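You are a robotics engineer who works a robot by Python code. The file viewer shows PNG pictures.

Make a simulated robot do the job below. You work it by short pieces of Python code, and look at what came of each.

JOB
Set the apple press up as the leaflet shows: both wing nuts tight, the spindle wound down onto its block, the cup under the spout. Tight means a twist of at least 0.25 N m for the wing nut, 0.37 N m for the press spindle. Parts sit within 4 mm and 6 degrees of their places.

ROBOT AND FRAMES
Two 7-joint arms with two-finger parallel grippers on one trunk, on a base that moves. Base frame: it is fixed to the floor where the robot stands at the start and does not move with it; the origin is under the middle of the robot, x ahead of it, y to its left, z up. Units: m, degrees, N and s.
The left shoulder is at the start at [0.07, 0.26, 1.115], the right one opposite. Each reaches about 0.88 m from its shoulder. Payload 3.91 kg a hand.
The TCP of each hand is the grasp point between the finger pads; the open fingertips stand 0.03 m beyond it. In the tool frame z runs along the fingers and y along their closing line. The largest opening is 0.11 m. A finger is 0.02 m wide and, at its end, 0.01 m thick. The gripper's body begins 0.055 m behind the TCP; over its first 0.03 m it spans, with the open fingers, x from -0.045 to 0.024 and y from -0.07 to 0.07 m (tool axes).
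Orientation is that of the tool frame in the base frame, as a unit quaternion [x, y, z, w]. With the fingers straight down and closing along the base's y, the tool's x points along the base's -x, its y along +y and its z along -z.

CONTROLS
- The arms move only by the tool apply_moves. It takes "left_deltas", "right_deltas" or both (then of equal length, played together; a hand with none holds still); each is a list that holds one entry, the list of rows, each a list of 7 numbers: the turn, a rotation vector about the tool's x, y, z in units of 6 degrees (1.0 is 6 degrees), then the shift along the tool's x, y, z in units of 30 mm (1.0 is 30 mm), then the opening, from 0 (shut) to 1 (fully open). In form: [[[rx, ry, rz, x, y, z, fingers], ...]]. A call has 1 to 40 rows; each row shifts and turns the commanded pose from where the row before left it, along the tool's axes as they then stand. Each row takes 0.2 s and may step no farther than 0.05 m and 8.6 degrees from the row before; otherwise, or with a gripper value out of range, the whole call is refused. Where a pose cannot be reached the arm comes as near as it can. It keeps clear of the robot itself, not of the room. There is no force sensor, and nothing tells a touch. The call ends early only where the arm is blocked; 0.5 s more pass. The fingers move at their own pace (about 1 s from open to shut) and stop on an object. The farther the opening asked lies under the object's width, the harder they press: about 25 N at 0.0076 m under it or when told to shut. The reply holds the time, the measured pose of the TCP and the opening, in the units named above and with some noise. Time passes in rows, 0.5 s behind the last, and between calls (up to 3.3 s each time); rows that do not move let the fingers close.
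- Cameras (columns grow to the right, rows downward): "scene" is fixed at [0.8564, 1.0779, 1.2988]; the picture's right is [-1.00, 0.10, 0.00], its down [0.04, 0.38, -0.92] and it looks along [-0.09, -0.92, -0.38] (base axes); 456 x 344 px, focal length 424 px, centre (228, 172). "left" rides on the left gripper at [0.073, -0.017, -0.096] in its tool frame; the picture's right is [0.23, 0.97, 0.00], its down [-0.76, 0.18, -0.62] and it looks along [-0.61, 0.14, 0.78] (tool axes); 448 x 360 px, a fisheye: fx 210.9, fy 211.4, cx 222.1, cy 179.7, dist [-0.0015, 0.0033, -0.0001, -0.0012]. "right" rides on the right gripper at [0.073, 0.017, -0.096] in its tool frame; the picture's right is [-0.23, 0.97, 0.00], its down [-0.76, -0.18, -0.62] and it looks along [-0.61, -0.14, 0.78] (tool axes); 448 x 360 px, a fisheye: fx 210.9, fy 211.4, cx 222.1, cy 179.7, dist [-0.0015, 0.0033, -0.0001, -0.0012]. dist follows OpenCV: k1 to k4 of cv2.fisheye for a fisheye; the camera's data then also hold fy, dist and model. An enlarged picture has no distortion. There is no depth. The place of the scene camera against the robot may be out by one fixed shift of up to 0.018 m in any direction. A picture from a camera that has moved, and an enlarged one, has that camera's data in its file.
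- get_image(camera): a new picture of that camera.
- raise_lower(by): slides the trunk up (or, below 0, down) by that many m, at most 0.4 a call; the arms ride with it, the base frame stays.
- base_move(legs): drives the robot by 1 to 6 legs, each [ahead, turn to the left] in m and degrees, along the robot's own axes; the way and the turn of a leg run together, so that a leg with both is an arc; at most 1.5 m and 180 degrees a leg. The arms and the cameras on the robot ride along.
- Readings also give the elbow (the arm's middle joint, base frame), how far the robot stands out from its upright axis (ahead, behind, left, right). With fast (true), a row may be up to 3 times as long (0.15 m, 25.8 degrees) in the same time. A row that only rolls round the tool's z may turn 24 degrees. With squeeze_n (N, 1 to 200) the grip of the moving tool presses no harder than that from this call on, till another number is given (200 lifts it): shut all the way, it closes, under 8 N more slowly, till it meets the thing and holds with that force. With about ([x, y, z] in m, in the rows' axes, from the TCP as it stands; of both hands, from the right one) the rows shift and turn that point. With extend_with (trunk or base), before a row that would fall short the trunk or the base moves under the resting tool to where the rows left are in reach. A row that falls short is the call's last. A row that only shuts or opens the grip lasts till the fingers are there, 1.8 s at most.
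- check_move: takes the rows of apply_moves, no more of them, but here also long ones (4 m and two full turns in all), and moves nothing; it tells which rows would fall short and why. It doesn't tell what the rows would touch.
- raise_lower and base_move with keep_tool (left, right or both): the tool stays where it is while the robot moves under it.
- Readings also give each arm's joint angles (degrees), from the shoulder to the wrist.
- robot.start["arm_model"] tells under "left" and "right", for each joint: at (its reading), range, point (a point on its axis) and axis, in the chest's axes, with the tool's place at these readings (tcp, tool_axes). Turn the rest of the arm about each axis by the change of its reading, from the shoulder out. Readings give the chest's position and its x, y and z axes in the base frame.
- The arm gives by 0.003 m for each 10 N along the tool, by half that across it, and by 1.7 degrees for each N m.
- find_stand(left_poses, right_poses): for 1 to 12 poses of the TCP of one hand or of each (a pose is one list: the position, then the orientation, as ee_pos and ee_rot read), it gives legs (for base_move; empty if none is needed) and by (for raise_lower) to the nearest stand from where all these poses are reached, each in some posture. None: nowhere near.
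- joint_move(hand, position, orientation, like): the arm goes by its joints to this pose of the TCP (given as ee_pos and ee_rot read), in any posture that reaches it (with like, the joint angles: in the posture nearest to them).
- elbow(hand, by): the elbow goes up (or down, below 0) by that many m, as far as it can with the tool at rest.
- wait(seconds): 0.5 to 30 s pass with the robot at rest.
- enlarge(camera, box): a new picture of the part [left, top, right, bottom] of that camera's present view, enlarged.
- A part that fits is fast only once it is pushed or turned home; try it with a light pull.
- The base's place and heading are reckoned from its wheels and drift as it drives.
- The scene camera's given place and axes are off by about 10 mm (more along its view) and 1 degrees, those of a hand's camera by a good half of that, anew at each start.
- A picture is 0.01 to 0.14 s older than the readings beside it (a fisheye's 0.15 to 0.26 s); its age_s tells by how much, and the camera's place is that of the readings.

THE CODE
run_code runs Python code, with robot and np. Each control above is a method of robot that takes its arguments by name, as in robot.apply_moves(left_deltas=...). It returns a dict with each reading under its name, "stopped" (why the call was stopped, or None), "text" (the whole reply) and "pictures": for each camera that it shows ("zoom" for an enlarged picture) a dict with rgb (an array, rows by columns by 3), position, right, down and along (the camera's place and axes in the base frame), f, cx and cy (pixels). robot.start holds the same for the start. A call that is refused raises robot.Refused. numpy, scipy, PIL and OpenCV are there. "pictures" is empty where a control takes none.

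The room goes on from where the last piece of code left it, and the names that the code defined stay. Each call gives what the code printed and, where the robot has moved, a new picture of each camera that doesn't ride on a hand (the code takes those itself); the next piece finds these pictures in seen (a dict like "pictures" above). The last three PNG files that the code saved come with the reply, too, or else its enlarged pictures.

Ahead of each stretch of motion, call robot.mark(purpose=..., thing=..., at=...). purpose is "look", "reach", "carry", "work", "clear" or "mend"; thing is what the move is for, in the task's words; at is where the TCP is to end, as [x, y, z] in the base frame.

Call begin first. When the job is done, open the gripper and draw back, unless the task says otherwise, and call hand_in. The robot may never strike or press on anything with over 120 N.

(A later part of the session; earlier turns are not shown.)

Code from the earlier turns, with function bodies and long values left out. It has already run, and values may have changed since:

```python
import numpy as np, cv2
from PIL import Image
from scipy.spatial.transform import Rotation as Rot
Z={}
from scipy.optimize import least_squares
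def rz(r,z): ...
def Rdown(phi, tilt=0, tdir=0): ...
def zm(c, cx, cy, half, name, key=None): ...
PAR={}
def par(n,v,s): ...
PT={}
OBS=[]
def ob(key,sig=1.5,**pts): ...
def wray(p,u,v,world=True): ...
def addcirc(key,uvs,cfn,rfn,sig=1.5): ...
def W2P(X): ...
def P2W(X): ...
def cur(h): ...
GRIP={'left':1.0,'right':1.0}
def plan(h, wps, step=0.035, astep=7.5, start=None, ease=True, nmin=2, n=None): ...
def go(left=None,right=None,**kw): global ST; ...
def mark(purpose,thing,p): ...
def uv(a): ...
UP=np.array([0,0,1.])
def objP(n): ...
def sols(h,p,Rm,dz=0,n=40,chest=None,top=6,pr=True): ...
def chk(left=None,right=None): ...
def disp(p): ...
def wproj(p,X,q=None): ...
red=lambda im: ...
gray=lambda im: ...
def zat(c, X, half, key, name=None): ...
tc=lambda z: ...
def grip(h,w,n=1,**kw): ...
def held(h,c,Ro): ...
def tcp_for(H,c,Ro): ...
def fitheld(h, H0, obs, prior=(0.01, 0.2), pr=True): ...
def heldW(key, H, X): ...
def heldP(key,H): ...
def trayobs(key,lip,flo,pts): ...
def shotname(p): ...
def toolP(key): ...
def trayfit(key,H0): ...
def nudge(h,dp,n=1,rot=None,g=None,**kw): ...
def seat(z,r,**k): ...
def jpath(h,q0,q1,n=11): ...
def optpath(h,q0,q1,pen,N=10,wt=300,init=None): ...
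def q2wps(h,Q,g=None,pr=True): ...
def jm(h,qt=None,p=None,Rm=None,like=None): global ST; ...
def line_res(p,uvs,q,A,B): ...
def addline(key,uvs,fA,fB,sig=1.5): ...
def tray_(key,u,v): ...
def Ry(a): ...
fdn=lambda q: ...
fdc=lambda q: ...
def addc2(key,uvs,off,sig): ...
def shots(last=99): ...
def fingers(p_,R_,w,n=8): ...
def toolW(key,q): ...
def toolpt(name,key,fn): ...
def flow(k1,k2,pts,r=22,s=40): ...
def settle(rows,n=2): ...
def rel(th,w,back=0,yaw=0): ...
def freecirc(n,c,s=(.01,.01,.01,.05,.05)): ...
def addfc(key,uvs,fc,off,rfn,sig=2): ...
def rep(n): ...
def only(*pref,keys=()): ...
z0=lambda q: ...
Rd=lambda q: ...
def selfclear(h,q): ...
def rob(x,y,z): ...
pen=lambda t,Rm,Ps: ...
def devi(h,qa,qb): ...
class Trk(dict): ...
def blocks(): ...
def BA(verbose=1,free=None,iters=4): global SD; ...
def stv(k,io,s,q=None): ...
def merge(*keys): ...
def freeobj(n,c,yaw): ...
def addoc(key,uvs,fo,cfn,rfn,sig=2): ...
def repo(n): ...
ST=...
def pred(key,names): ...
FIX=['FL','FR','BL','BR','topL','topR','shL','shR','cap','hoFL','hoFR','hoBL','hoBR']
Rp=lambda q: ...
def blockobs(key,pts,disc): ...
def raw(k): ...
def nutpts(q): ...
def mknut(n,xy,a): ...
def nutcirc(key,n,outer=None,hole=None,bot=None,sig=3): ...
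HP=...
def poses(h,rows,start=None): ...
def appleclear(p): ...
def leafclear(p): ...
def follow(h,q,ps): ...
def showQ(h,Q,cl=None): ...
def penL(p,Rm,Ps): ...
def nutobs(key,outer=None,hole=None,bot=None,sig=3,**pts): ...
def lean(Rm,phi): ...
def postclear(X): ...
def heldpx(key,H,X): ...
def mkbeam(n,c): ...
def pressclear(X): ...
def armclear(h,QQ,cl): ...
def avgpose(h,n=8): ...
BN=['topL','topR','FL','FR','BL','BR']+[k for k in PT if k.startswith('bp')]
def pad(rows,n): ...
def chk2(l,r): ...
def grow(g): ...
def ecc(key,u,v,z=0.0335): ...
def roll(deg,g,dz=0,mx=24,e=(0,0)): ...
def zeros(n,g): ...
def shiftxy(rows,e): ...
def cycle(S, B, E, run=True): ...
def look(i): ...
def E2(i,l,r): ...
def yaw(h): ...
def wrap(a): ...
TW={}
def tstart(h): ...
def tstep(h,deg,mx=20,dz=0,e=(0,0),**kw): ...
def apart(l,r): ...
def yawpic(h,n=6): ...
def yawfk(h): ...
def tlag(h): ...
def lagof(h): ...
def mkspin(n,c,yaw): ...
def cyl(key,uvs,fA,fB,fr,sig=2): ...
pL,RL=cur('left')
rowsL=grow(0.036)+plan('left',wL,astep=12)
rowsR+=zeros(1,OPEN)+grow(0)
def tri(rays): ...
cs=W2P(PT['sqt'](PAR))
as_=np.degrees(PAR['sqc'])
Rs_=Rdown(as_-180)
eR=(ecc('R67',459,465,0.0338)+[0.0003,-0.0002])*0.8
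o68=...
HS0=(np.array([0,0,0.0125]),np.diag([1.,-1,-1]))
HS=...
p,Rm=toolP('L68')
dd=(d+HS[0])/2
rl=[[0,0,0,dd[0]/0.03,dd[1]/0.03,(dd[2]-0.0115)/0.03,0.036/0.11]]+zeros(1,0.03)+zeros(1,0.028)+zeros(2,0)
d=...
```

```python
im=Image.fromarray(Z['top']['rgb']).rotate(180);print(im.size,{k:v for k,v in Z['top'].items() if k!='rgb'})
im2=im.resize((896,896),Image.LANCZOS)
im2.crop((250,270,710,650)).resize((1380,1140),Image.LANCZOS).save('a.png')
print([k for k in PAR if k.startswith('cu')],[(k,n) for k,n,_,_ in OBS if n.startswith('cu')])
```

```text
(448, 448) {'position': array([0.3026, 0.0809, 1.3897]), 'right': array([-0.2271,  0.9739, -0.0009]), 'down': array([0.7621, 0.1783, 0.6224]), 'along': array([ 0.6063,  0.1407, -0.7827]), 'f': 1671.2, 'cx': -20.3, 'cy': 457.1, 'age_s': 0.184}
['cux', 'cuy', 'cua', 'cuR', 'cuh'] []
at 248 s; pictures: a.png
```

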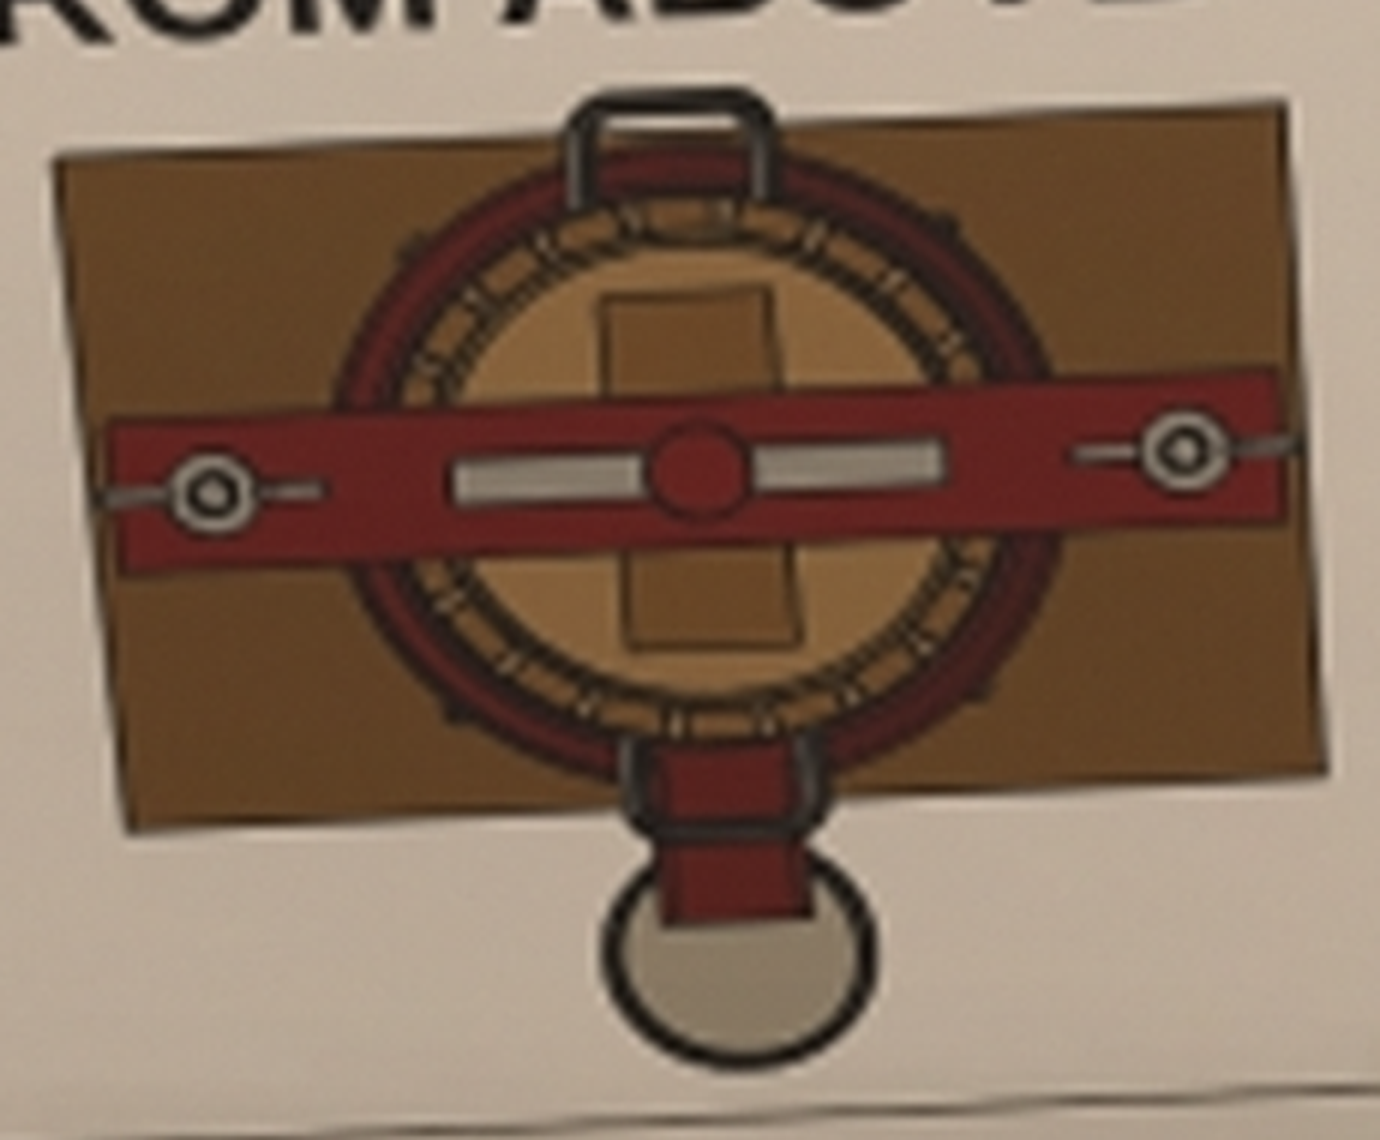

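```python
src=np.array([(55,160),(1283,102),(1328,773),(129,832),(213,494),(1184,452),(697,470)],float)
dst=np.array([(0.0839,0.1336),(0.0839,-0.1336),(-0.0839,-0.1336),(-0.0839,0.1336),(0,0.1079),(0,-0.1079),(0,0)])
Hm,_=cv2.findHomography(src,dst);mp=lambda P_:cv2.perspectiveTransform(np.array(P_,float)[None],Hm)[0]
print(np.round((mp(src)-dst)*1000,1))
C_=mp([(602,955),(877,955),(745,1071),(647,863),(833,863),(646,1038),(844,1033)])
s=least_squares(lambda x:np.linalg.norm(C_-x[:2],axis=1)-x[2],[-0.125,0,0.03]);print('cup',np.round(s.x*1000,1),np.round(s.fun*1000,1))
print('spout tip',np.round(mp([(663,928),(814,919)])*1000,1),'handles',np.round(mp([(730,843),(672,88)])*1000,1),'block',np.round(mp([(602,298),(771,289),(802,642),(630,651)])*1000,1))
CUP=s.x[:2];print(objP('cu'),PAR['cuR'],PAR['cuh'])
for h in('right','left'):
  for ph,tl in((180,12),(180,20),(200,15)):
    print(h,ph,tl,'pick');sols(h,[-0.2046-0.006,0.0535,0.865],Rdown(ph,tl,ph-180),n=25,top=2);print('  place');sols(h,[CUP[0]-0.006,0,0.866],Rdown(ph,tl,ph-180),n=25,top=2)
```

```text
[[ 0.1  0.1]
 [ 0.1 -0.3]
 [ 0.4 -0.5]
 [-0.2  0.3]
 [ 0.1 -0.7]
 [-0.9  0.8]
 [ 0.4  0.3]]
cup [-122.3    0.2   30.9] [ 0.1 -0.3 -0.1 -0.3  0.4  0.1  0.1]
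spout tip [[-115.2   17. ]
 [-114.7  -16.9]] handles [[-94.2   0.3]
 [ 94.4  -1.6]] block [[ 44.   17.7]
 [ 44.3 -19.3]
 [-44.  -19.5]
 [-44.2  18.7]]
(array([-0.2041,  0.0531,  0.8007]), np.float64(-1.438057460852742)) 0.03089554739452245 0.057289513176276896
right 180 12 pick
  place
right 180 20 pick
  place
    [  87  -18 -123  127  -76  -39 -149] margin 5 self 0.073 elbow [-0.08 -0.16  1.22] j5 [-0.17  0.02  1.12]
    [  13    7  -66  128    4 -111   38] margin 4 self 0.061 elbow [-0.38 -0.2   0.89] j5 [-0.24 -0.04  1.  ]
right 200 15 pick
  place
left 180 12 pick
  place
    [  89  -19 -121  119  -75  -19 -107] margin 4 self 0.073 elbow [0.02 0.05 1.23] j5 [-0.18 -0.02  1.13]
left 180 20 pick
  place
left 200 15 pick
  place
at 248 s; pictures: none, as the robot has not moved
```

```python
o69=[(354,458),(370,413),(410,385),(458,378),(512,393),(540,420),(535,499),(495,522),(445,527),(390,512),(364,487)]
HS=fitheld('left',(np.array([0,0,0.0112]),HS0[1]),[('c','L69',(0,0,0),PAR['dspr'],UP,o69,2),('c','L69',(0,0,-PAR['dsph']),PAR['dspr'],UP,[(475,620),(510,603),(372,574)],4)],prior=(0.001,0.01));print(np.round(HS[0]*1000,1))
pL,RL=cur('left');pR,RR=cur('right')
wL=[(pL+[0,0,0.03],RL,None),(pL+[0,0,0.062],RL,None),([0.19,0.068,1.08],Rdown(-25),None),([0.12,0.04,1.18],Rdown(45),None),([0.03,0.01,1.208],Rdown(105),None),([-0.0004,-0.0005,1.1985],Rdown(122),None)]
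rowsL=plan('left',wL,step=0.03,astep=13)
G0=GRIP['right'];GRIP['right']=0.036/0.11
wR=[(pR+[0,0,0.03],None,None),([-0.025,-0.18,1.14],Rdown(-150),None),([-0.05,-0.25,1.12],Rdown(-160),None)]
rowsR=plan('right',wR);GRIP['right']=G0
print(len(rowsL),apart(rowsL,rowsR));chk2(rowsL,rowsR)
ps=poses('left',rowsL)
print(np.round([min(leafclear(p+Rm@x) for x in HP) for p,Rm in ps],3));print(np.round([pressclear(p+Rm@np.array([0,0,0.1165])) for p,Rm in ps],3));print(np.round([max((p+Rm@x)[0] for x in HP) for p,Rm in ps],3))
QQ=follow('left',np.array(ST['left_joint angles']),ps);print(np.round(QQ[-1]))
```

```text
fit rms 0.64 dt mm [-0.4 -0.   0.3] dr deg [-0.   0.3  0. ] sd [0.4 0.2 0.6] [0.5 0.6 0.6]
[-0.4 -0.  11.5]
19 0.187
CHK every row is in reach
[0.013 0.013 0.013 0.012 0.031 0.057 0.062 0.07  0.083 0.104 0.129 0.155
 0.176 0.188 0.203 0.218 0.234 0.244 0.249]
[0.199 0.199 0.199 0.197 0.193 0.188 0.183 0.167 0.15  0.133 0.118 0.102
 0.086 0.068 0.051 0.035 0.023 0.017 0.013]
[0.279 0.279 0.279 0.281 0.288 0.288 0.284 0.277 0.265 0.247 0.224 0.2
 0.176 0.16  0.139 0.114 0.086 0.073 0.066]
[125.  11. -93. 110. -81.  33. 158.]
at 248 s; pictures: scene
```

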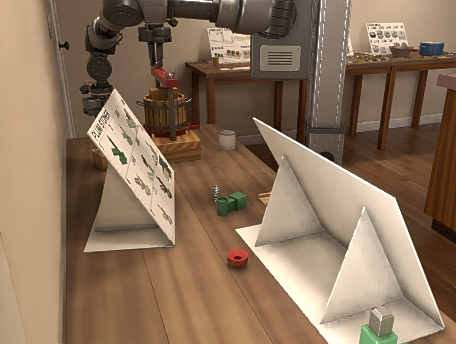

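```python
mark('clear','second wing nut',[-0.05,-0.25,1.12])
go(right=grow(0.036));tlag('right')
mark('carry','press spindle',[0,0,1.1985])
go(left=settle(rowsL),right=rowsR,fast=True)
zat('left',P2W([0,0,1.13]),70,'L70','z1.png');zm('scene',330,140,55,'z2.png','S70');zat('right',P2W([0,0,1.09]),60,'R70','a.png')
pred('L70',BN);pred('S70',BN)
```

```text
right: P[-0.0009 -0.1068  1.1045] z[ 0.003 -0.005 -1.   ] xaz -141.9 open 0.0357 q [119.5, 5.0, -108.7, 103.8, -67.6, 24.6, 125.8] elbow [-0.156 -0.281  1.435]
t 248.5 stopped None chest z 1.2549
right turned 99 lag: pose -0.04  joints -0.17  picture -0.17
left: P[ 0.0011 -0.003   1.1972] z[ 0.001  0.004 -1.   ] xaz 122.2 open 0.0232 q [130.1, 9.8, -101.7, 110.4, -71.1, 35.4, 159.7] elbow [0.044 0.239 1.494]
right: P[-0.0537 -0.2471  1.1191] z[ 0.002  0.004 -1.   ] xaz -160.9 open 0.0357 q [122.8, 25.9, -113.2, 113.1, -70.9, 23.8, 131.1] elbow [-0.242 -0.393  1.44 ]
t 253.6 stopped None chest z 1.2566
L70 topR=(816,168), BR=(558,330), bpRtB=(794,114), bpRbB=(774,171), bphC=(462,538), bphCb=(463,577), bphR=(804,211), bphRb=(783,265)
S70 topL=(533,398), topR=(318,239), bpLtB=(463,509), bpLtF=(663,496), bpLbB=(471,636), bpLbF=(669,622), bpRtB=(222,305), bpRtF=(394,296), bpRbB=(230,414), bpRbF=(401,404), bphL=(539,483), bphLb=(546,608), bphC=(425,393), bphCb=(433,510), bphR=(327,315), bphRb=(334,425)
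at 254 s; pictures: scene, z1.png, z2.png, a.png
```

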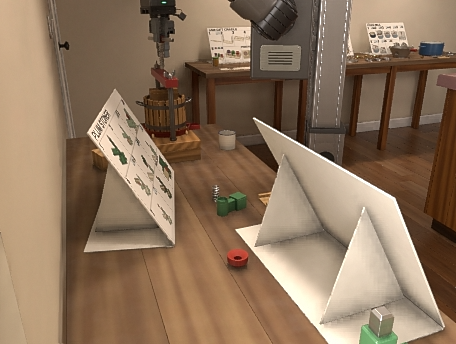

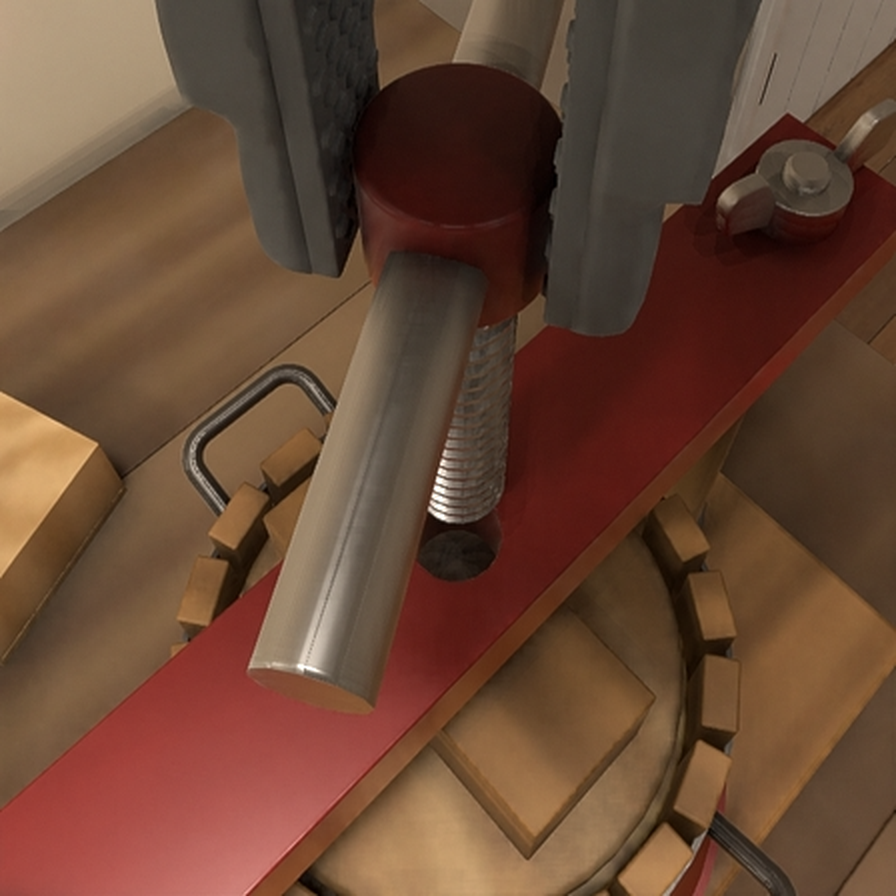

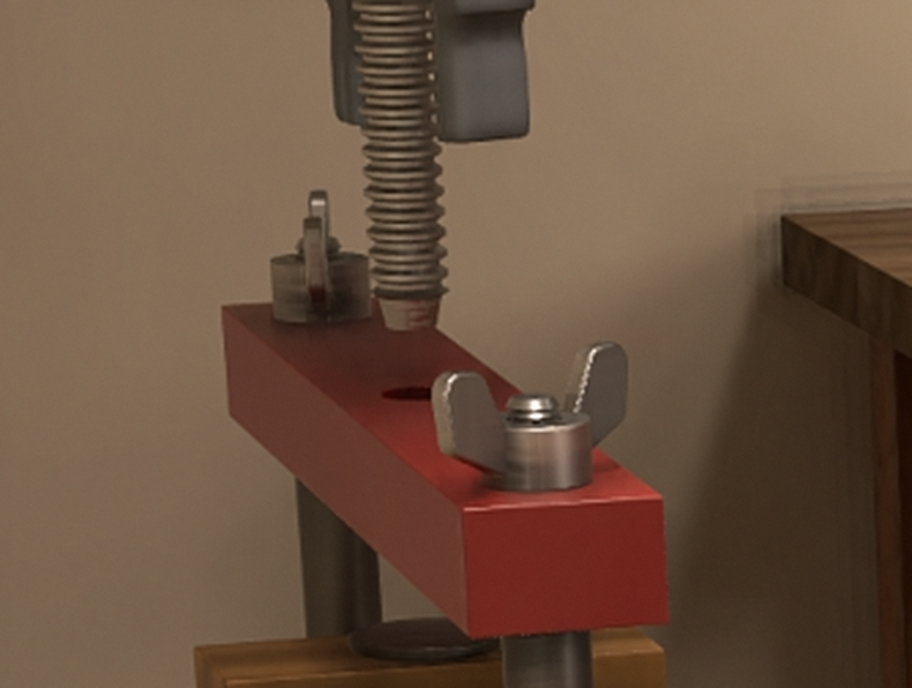

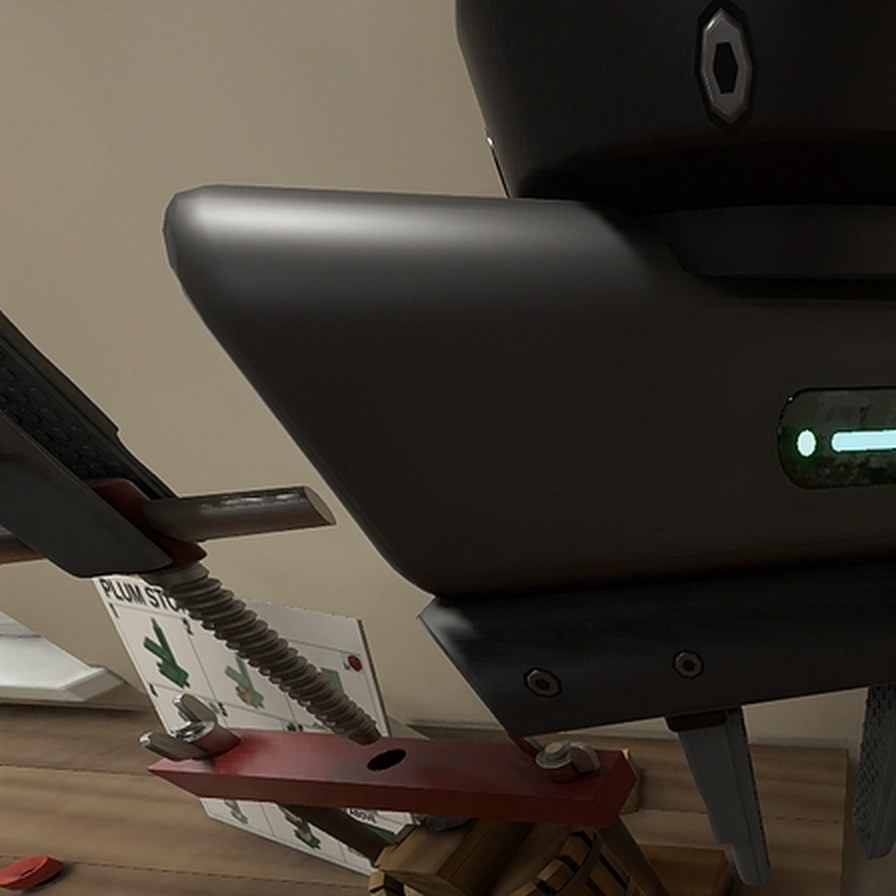

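```python
par('dspe',0.105,0.003)
SH=mkspin('sh',[0,0,1.186],122);PT['she']=SH[0](lambda q:(0,0,-q['dspe']));PT['shg']=SH[0](lambda q:(0,0,-q['dspe']+0.007))
ob('S70',2,she=(411,325),bpLtB=(463,508),bpLtF=(661,495),bpLbB=(470,637),bpRtB=(222,306))
cyl('S70',[(354,20),(433,18),(361,141),(440,152),(366,214),(444,212),(370,277),(449,276)],PT['sht'],PT['she'],lambda q:q['dsps'],2)
addcirc('L70',[(355,148),(372,98),(415,70),(465,63),(520,80),(555,112),(545,195),(500,222),(450,227),(395,210),(365,182)],PT['sht'],lambda q:q['dspr'],2)
cyl('L70',[(388,258),(248,668),(486,292),(376,706),(472,0),(560,5)],PT['shp'],PT['shm'],lambda q:q['dspb'])
cyl('L70',[(517,325),(511,420),(506,485)],PT['sht'],PT['she'],lambda q:q['dsps'],2)
addcirc('L70',[(432,513),(450,522),(470,523),(490,513),(504,490)],PT['shg'],lambda q:q['dsps'],3)
addcirc('L70',[(422,560),(438,577),(460,581),(485,572),(499,550),(501,530)],PT['bphC'],lambda q:q['bmc'],2)
ob('L70',2,bpRtB=(787,113),topR=(806,168));addline('L70',[(0,810),(150,680),(245,595),(545,330),(712,183)],PT['bpLtB'],PT['bpRtB'],2);addline('L70',[(245,895),(440,702),(650,480),(890,228)],PT['bpLtF'],PT['bpRtF'],2)
ob('R70',2,she=(373,736),bphC=(386,759),bpLtF=(148,769),bpRtF=(610,790),topR=(556,748))
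BA();repo('sh');print(PAR['dspe'],np.round(W2P(PT['sht'](PAR))*1000,1),np.round(W2P(PT['she'](PAR))*1000,1),'hole',np.round(W2P(PT['bphC'](PAR))*1000,1))
p,Rm=toolP('L70');print(np.round(p,4),np.round(Rm[:,2],4));print(np.round(Rm.T@(W2P(PT['sht'](PAR))-p)*1000,1),np.round(Rm.T@(W2P(PT['she'](PAR))-p)*1000,1))
```

```text
L1base fiR [-3.8 -0.1]
R1base fiR [3.8 0.1]
R1base hobFR [0.5 5.1]
R21c bkBR [-4.8 -6.1]
L28n n1Eml [13.9 21. ]
R70 bpRtF [-15.8   8.7]
rms 0.73
sh P [  0.8  -3.7 318.5] rot [  0.2   0.1 122.7] sd [0.8 1.  0.8] [0.3 0.2 0.2]
0.10434806540661261 [   0.8   -3.7 1187.5] [   0.6   -3.3 1083.2] hole [  -0.6   -0.7 1069.9]
[ 0.0006 -0.0034  1.1989] [-0.0011  0.0005 -1.    ]
[-0.4  0.  11.4] [ -0.    0.2 115.7]
at 254 s; pictures: none, as the robot has not moved
```

```python
z0=cur('left')[0][2]
go(left=settle(nudge('left',[-0.0014,0.0026,-0.005],1)+nudge('left',[0,0,-0.018],3)));zc=z0-0.023
print('lag',round(cur('left')[0][2]-zc,4))
zat('left',P2W([0,0,1.12]),70,'L71','z1.png');zm('scene',330,140,55,'z2.png','S71')
```

```text
left: P[-0.0012 -0.0017  1.1774] z[-0.     0.003 -1.   ] xaz 122.2 open 0.0232 q [127.9, 10.2, -101.8, 112.5, -70.4, 32.5, 161.4] elbow [0.055 0.236 1.48 ]
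t 254.8 stopped None chest z 1.2567
lag 0.0032
at 255 s; pictures: scene, z1.png, z2.png
```

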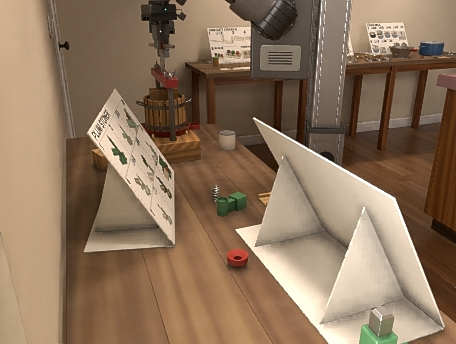

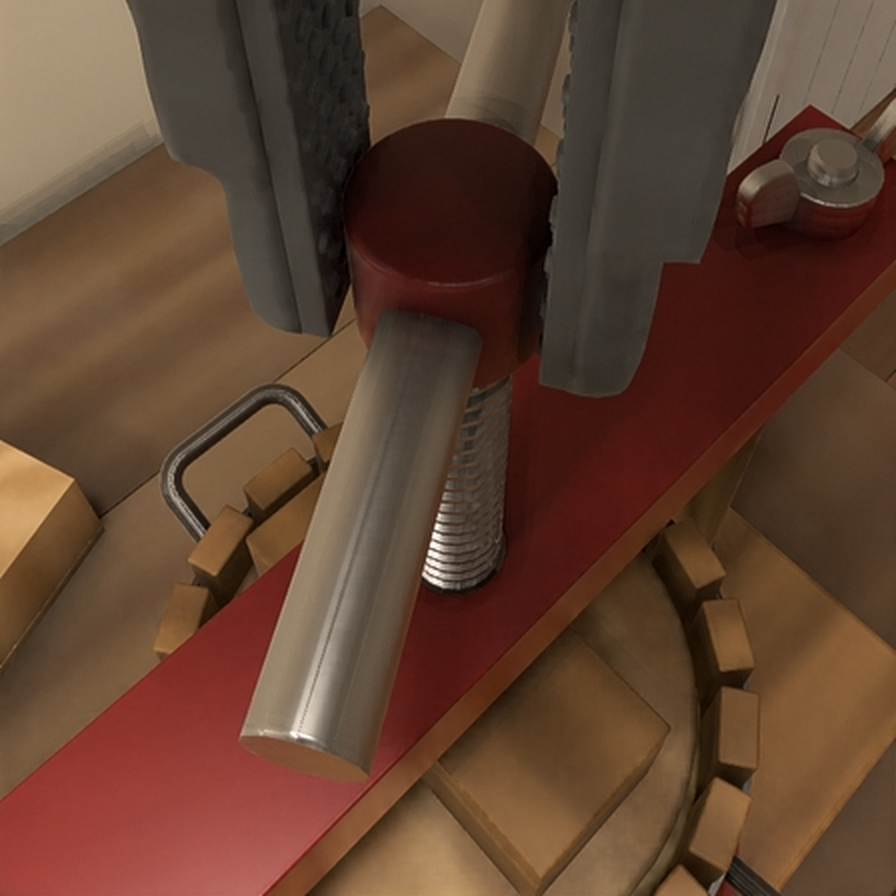

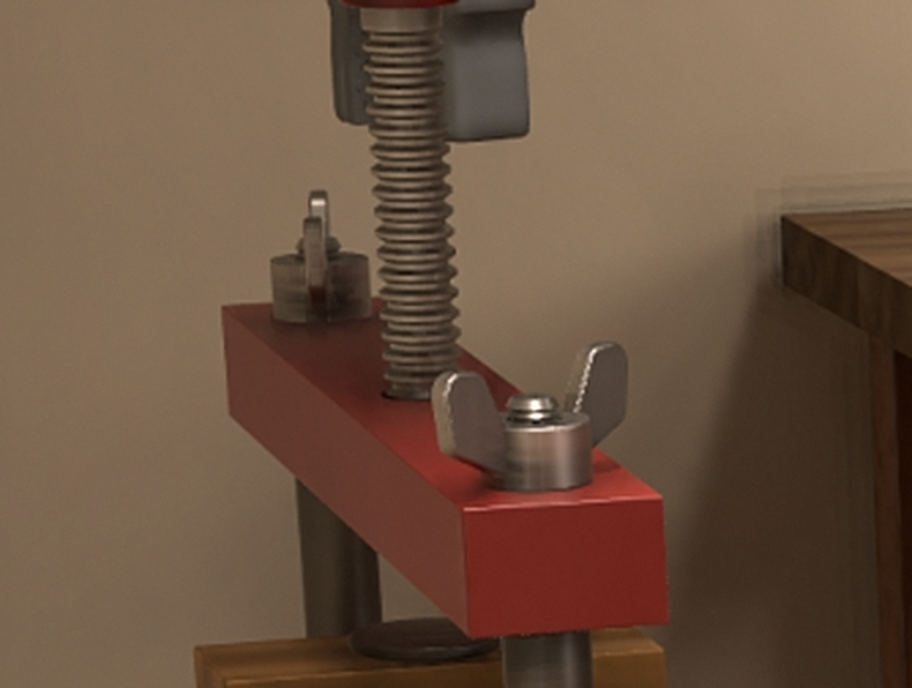

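```python
zm('scene',318,95,55,'a.png','S71b')
mark('work','press spindle',[-0.0006,-0.0007,1.174])
go(left=settle(roll(326,0,0.0012,22,(-0.0003,0))),fast=True)
zat('left',P2W([0,0,1.12]),70,'L72','z1.png');zm('scene',318,95,55,'z2.png','S72')
```

```text
left: P[-0.0006 -0.0014  1.1716] z[-0.002  0.001 -1.   ] xaz 156.5 open 0.0232 q [143.9, 3.4, -126.7, 115.4, -38.6, 36.5, -157.5] elbow [-0.022  0.23   1.55 ]
t 258.3 stopped None chest z 1.2566
at 258 s; pictures: scene, a.png, z1.png, z2.png
```

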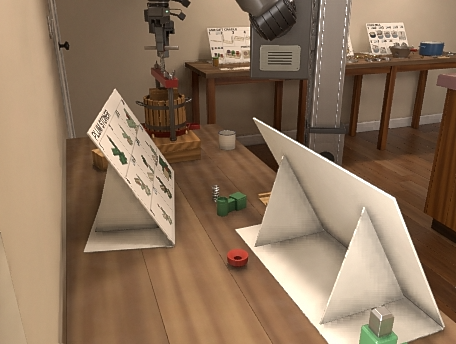

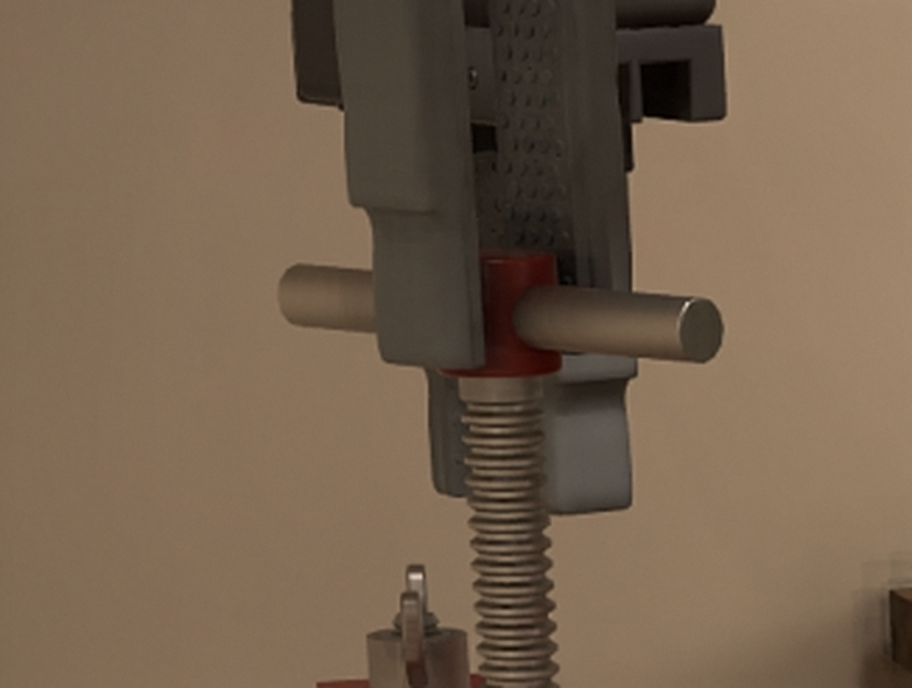

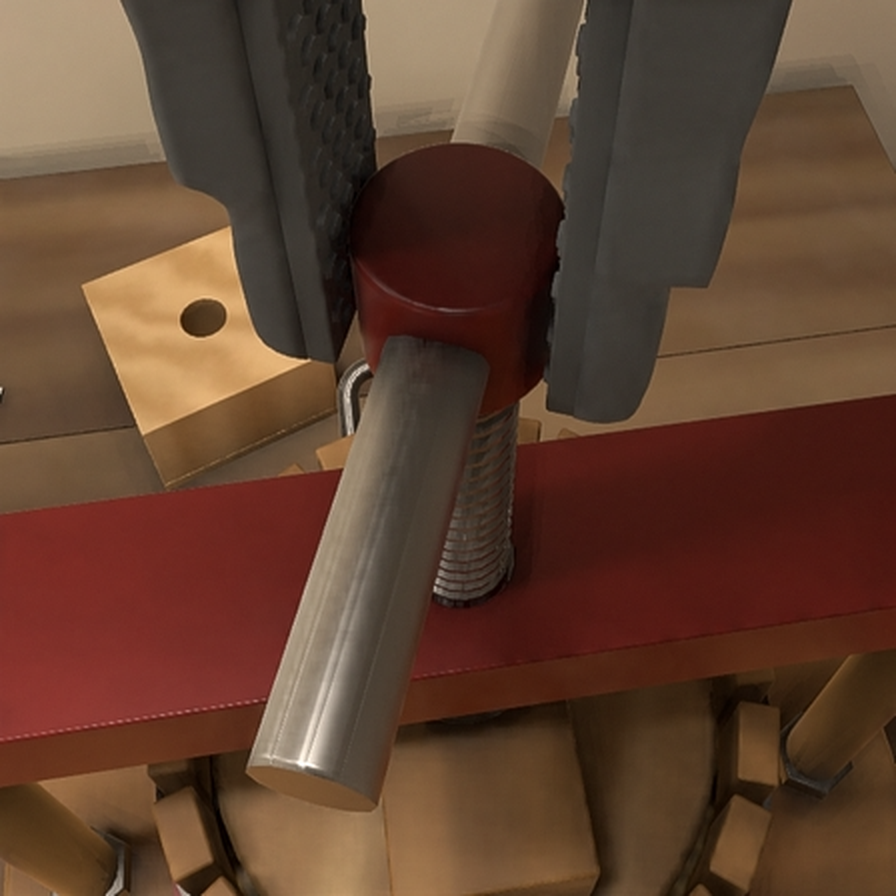

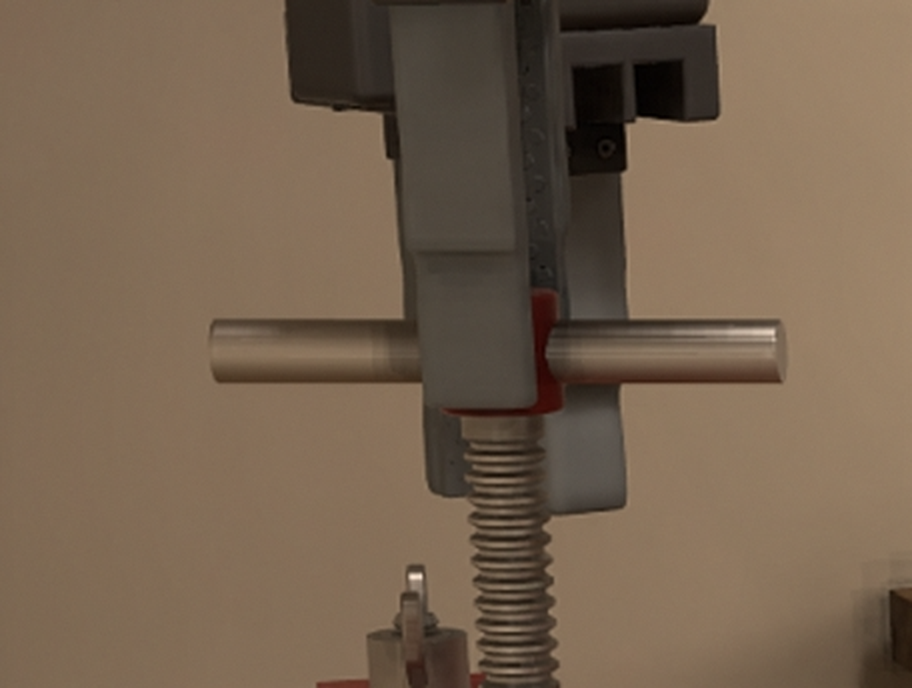

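```python
go(left=settle(nudge('left',[0,0,0.003],1)))
zm('scene',318,95,55,'z2.png','S73')
a=raw('S72').crop((380,250,680,480));b=raw('S73').crop((380,250,680,480));W=Image.new('RGB',(600,230));W.paste(a,(0,0));W.paste(b,(300,0));W.resize((1200,460),Image.LANCZOS).save('a.png')
```

```text
left: P[-0.0005 -0.0013  1.1716] z[-0.002  0.001 -1.   ] xaz 156.5 open 0.0232 q [143.9, 3.5, -126.5, 115.4, -38.7, 36.5, -157.4] elbow [-0.022  0.23   1.55 ]
t 259.0 stopped None chest z 1.2565
at 259 s; pictures: scene, z2.png, a.png
```

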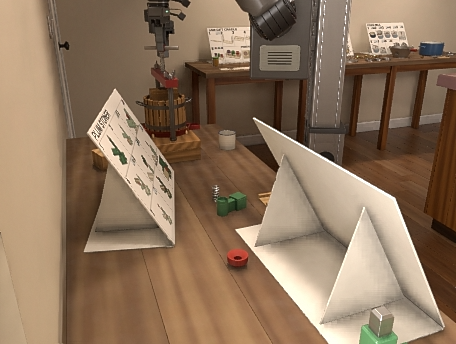

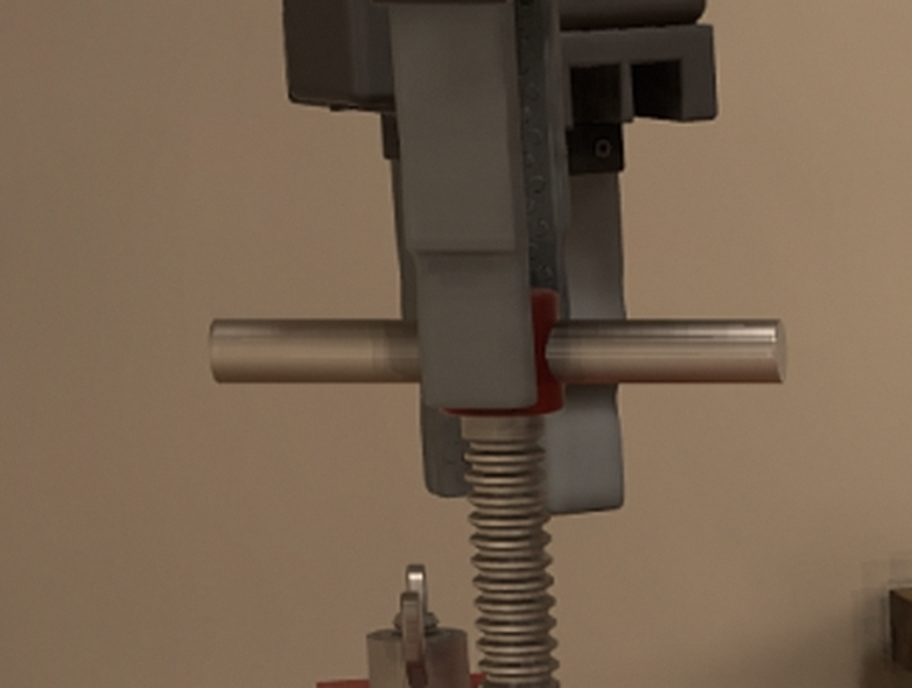

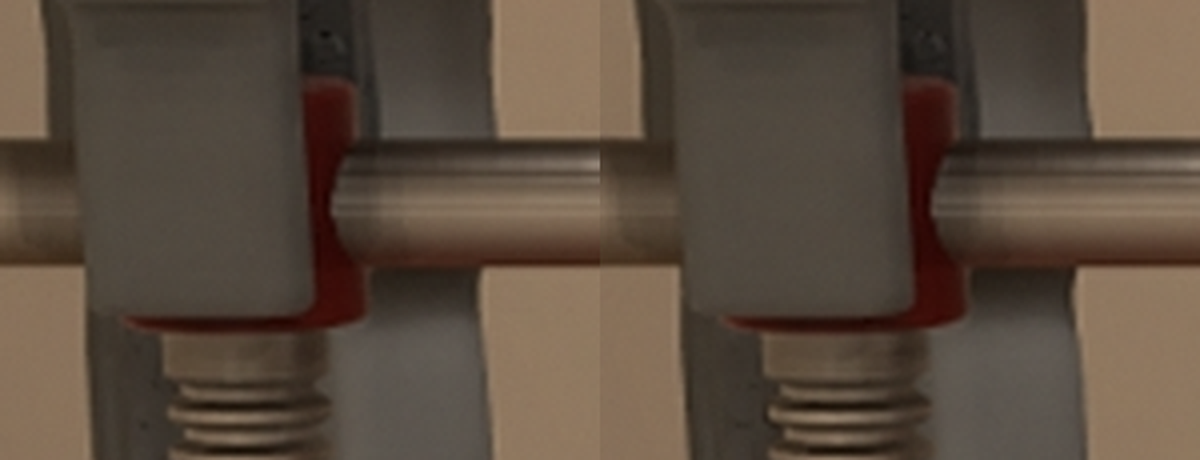

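```python
go(left=grow(0.034))
AX=np.array([-0.0006,-0.0008]);RC=0.039
CAPZ=1.160;BAR=156.5
def crank(az0,az1,z0,z1,ph0,ph1,daz=30):
    n=int(np.ceil((az0-az1)/daz));return [(np.r_[AX+RC*uv(a)[:2],z],Rdown(p)) for a,z,p in zip(np.linspace(az0,az1,n+1)[1:],np.linspace(z0,z1,n+1)[1:],np.linspace(ph0,ph1,n+1)[1:])]
def torows(start,ps,g):
    rows=[];pp,RR=start
    for i,(p,Rm) in enumerate(ps):
        gg=g[i] if hasattr(g,'__len__') else g
        rows.append([float(x) for x in np.r_[Rot.from_matrix(RR.T@Rm).as_rotvec(degrees=True)/6,RR.T@(p-pp)/0.03,gg/0.11]]);pp,RR=p,Rm
    return rows
p0,R0=cur('left');zt_=CAPZ+0.03
ps=[(np.r_[AX,zt_-0.002],Rdown(157)),(np.r_[AX,zt_+0.007],Rdown(160)),(np.r_[AX+0.012*uv(95)[:2],zt_+0.008],Rdown(165)),(np.r_[AX+0.028*uv(90)[:2],zt_+0.008],Rdown(171)),(np.r_[AX+RC*uv(82)[:2],zt_+0.006],Rdown(177)),(np.r_[AX+RC*uv(74)[:2],zt_+0.001],Rdown(183)),(np.r_[AX+RC*uv(62)[:2],zt_-0.010],Rdown(189)),(np.r_[AX+RC*uv(44)[:2],zt_-0.019],Rdown(195)),(np.r_[AX+RC*uv(22)[:2],zt_-0.020],Rdown(201))]
gs=[0.034,0.034,0.0,0,0,0,0,0,0]
ps+=crank(22,6,zt_-0.020,zt_-0.020,201,205)+crank(6,-354,zt_-0.020,zt_-0.0265,205,290)
gs+=[0]*(len(ps)-len(gs))
rows=torows((p0,R0),ps,gs);print(len(rows));chk(left=rows)
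zm('scene',318,95,55,'z2.png','S74')
```

```text
left: P[-0.0026  0.0007  1.1793] z[-0.002  0.001 -1.   ] xaz 156.5 open 0.0344 q [144.6, 3.6, -126.4, 114.9, -38.8, 37.7, -157.8] elbow [-0.025  0.233  1.555]
t 260.1 stopped None chest z 1.257
22
CHK every row is in reach
at 260 s; pictures: scene, z2.png
```

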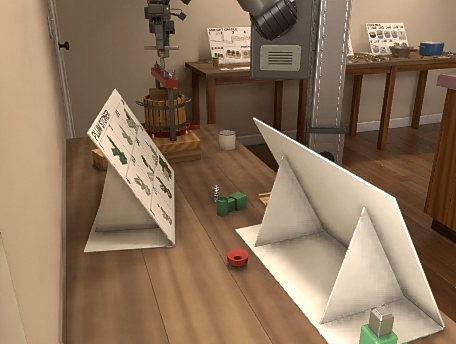

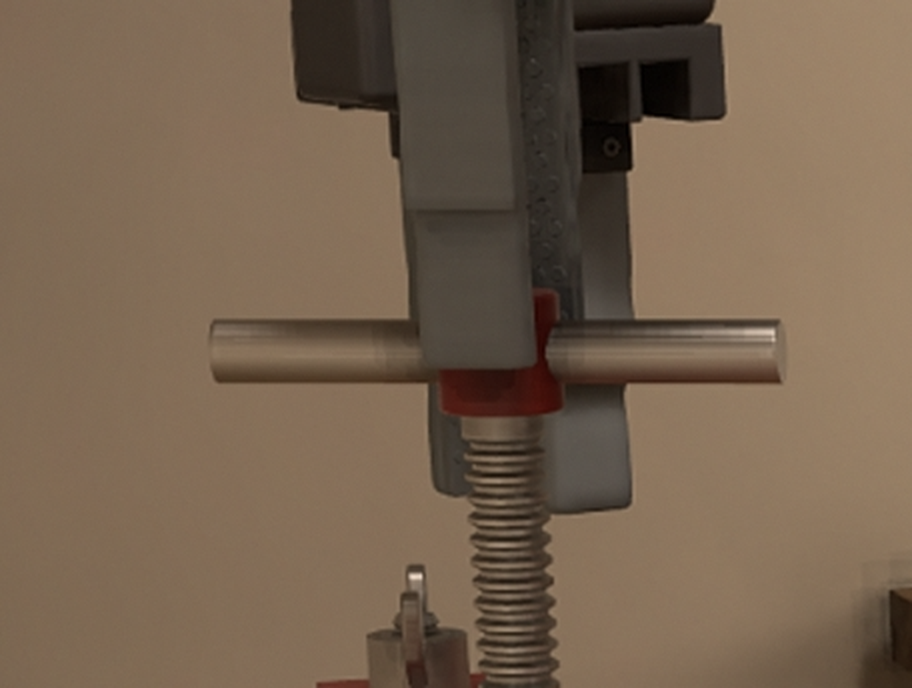

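```python
gs[2]=0.03
rows=torows((p0,R0),ps,gs);print(apart(rows,zeros(1,0.036)))
go(left=settle(rows))
zat('left',P2W([0,0,1.14]),100,'L75','z1.png');zm('scene',318,115,75,'z2.png','S75')
```

```text
0.111
left: P[0.0399 0.0034 1.165 ] z[-0.003 -0.003 -1.   ] xaz -70.1 open 0.0 q [134.6, 9.0, -118.3, 109.0, -56.1, 35.4, -35.4] elbow [0.029 0.245 1.506]
t 265.1 stopped None chest z 1.2492
at 265 s; pictures: scene, z1.png, z2.png
```

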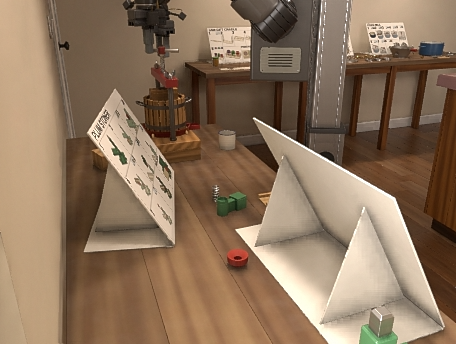

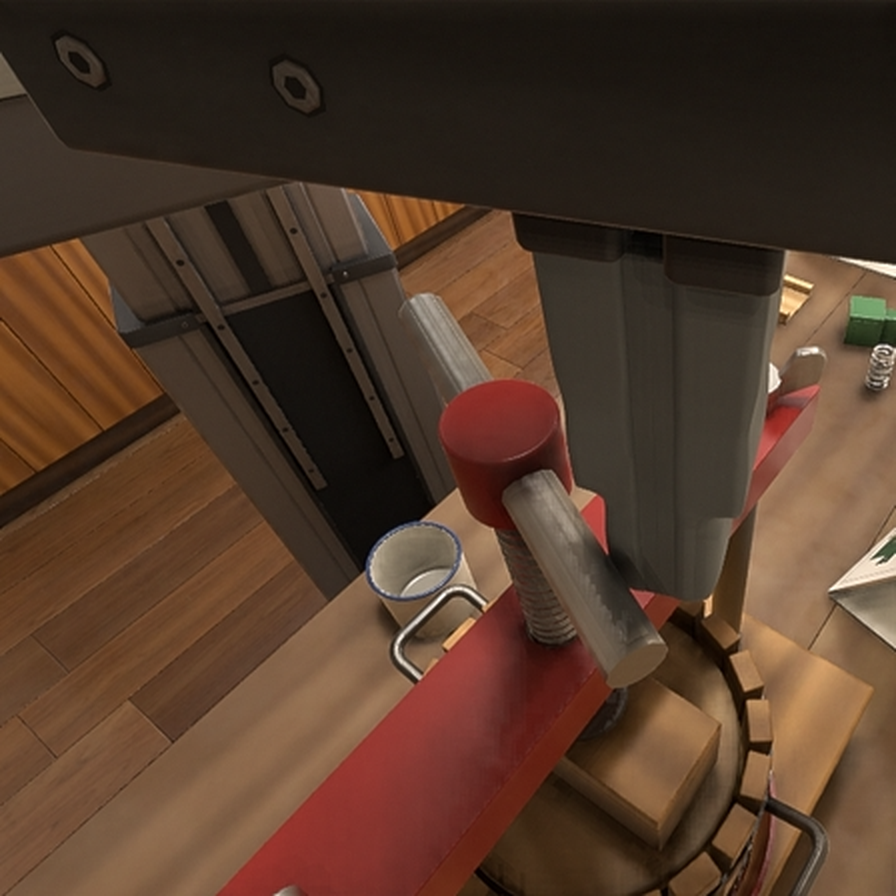

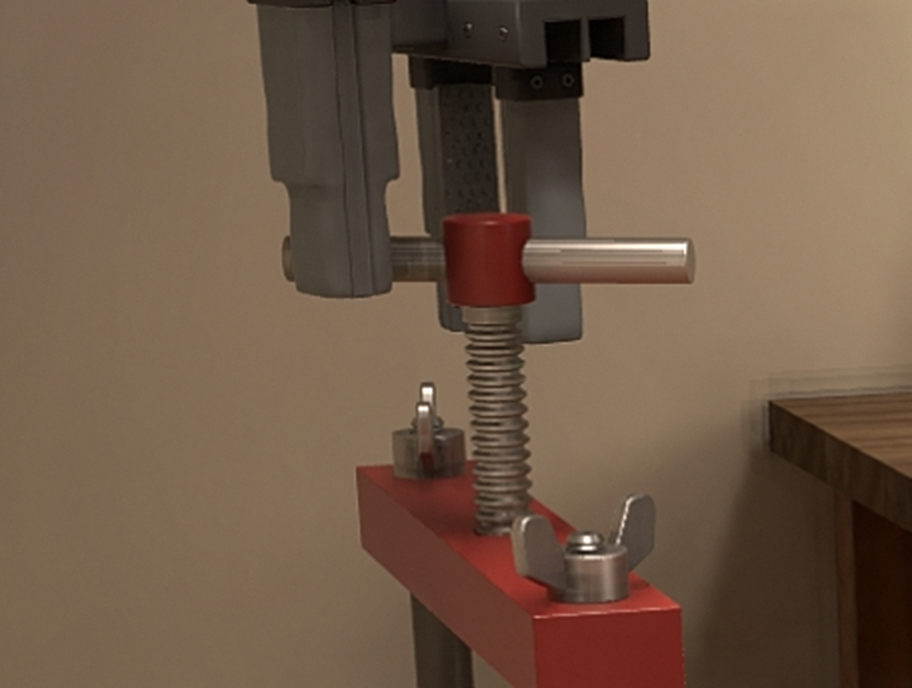

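```python
def zon(key,u,v,r,ax=AX):
    o,d=wray(key,u,v);o_=W2P(o);d_=W2P(o+d)-o_;dist=np.linalg.norm(ax-o_[:2])-r;return o_[2]+d_[2]*dist/np.linalg.norm(d_[:2])
print('cap bottom',zon('S71b',501,378,0.0118),zon('S74',503,417,0.0118),zon('S75',491,306,0.0118))
print('cap top',zon('S75',487,225,0.0118),'tip S70',zon('S70',411,330,0.0045,np.array([0.0006,-0.0033])))
zm('scene',330,180,40,'a.png','S75d');zm('scene',318,95,55,'z2.png','S75b')
print(np.round(wproj(Z['S75d'],np.array([P2W([0.0016,-0.0009,z]) for z in (1.017,1.019,1.021)]))))
def barend(key,u,v,z):
    X=W2P(rz(wray(key,u,v),z));return np.degrees(np.arctan2(X[1]-AX[1],X[0]-AX[0])),np.linalg.norm(X[:2]-AX)
```

```text
cap bottom 1.1461500227763999 1.1389294940202355 1.1311075550941054
cap top 1.1519665446927974 tip S70 1.0828116937706445
[[421. 322.]
 [420. 308.]
 [420. 295.]]
at 265 s; pictures: a.png, z2.png
```

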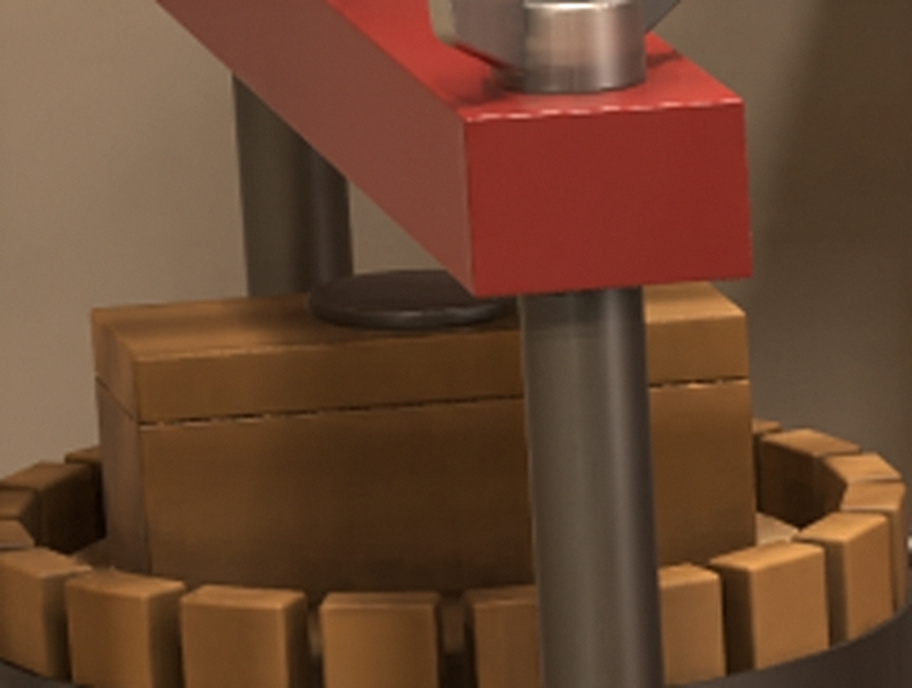

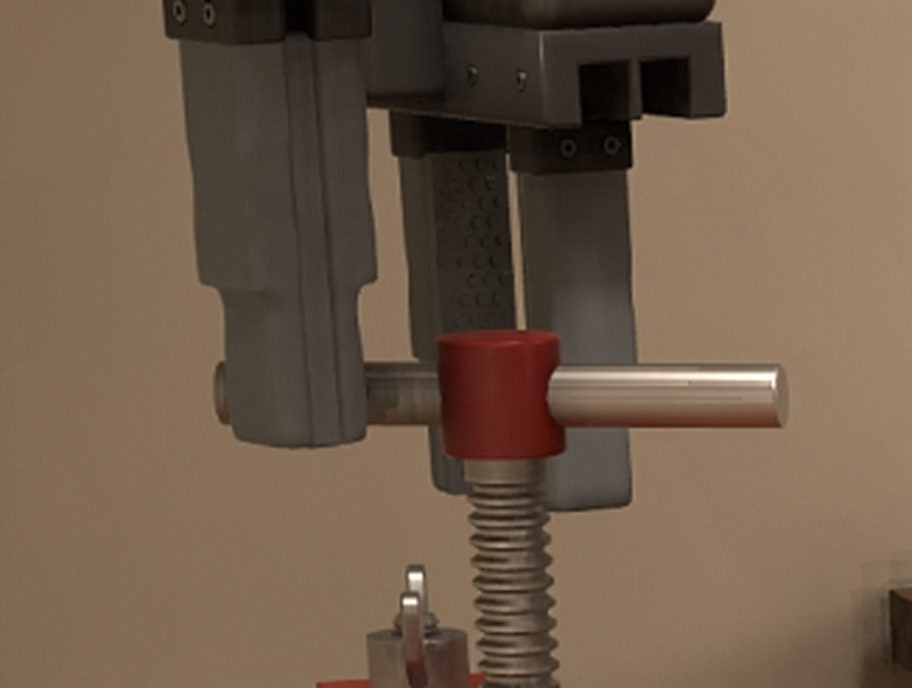

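```python
p0=np.r_[AX+RC*uv(6)[:2],zt_-0.0265];R0=Rdown(290)
dA=np.r_[15,25,[33.]*31,19,8];az=6-np.cumsum(dA);print(dA.sum(),len(dA))
fr=np.cumsum(dA)/dA.sum();cap1=1.152-0.008*dA.sum()/360
ps=[(np.r_[AX+RC*uv(a)[:2],1.1635+(cap1+0.012-1.1635)*f],Rdown(290+(482-290)*f)) for a,f in zip(az,fr)]
aE=az[-1];Re=Rdown(122)
ps+=[(np.r_[AX+RC*uv(aE+5)[:2],cap1+0.022],Re),(np.r_[AX+RC*uv(aE+7)[:2],cap1+0.036],Re),(np.r_[AX+0.024*uv(aE+7)[:2],cap1+0.040],Re),(np.r_[AX+0.007*uv(aE+7)[:2],cap1+0.040],Re),(np.r_[AX,cap1+0.039],Re)]
gs=[0]*(len(ps)-3)+[0.02,0.036,0.036]
rows=torows((p0,R0),ps,gs);print(len(rows),cap1,apart(rows,zeros(1,0.036)))
if chk(left=rows):
    mark('work','press spindle',np.r_[AX,cap1+0.039])
    go(left=rows)
    zat('left',P2W([0,0,1.12]),90,'L76','z1.png');zm('scene',325,150,65,'z2.png','S76')
```

```text
1090.0 35
40 1.1277777777777778 0.131
CHK every row is in reach
left: P[-0.0007 -0.0014  1.167 ] z[-0.     0.003 -1.   ] xaz 121.7 open 0.0354 q [128.3, 9.8, -103.5, 112.7, -68.7, 32.3, 161.3] elbow [0.052 0.238 1.478]
t 273.4 stopped None chest z 1.2502
at 273 s; pictures: scene, z1.png, z2.png
```

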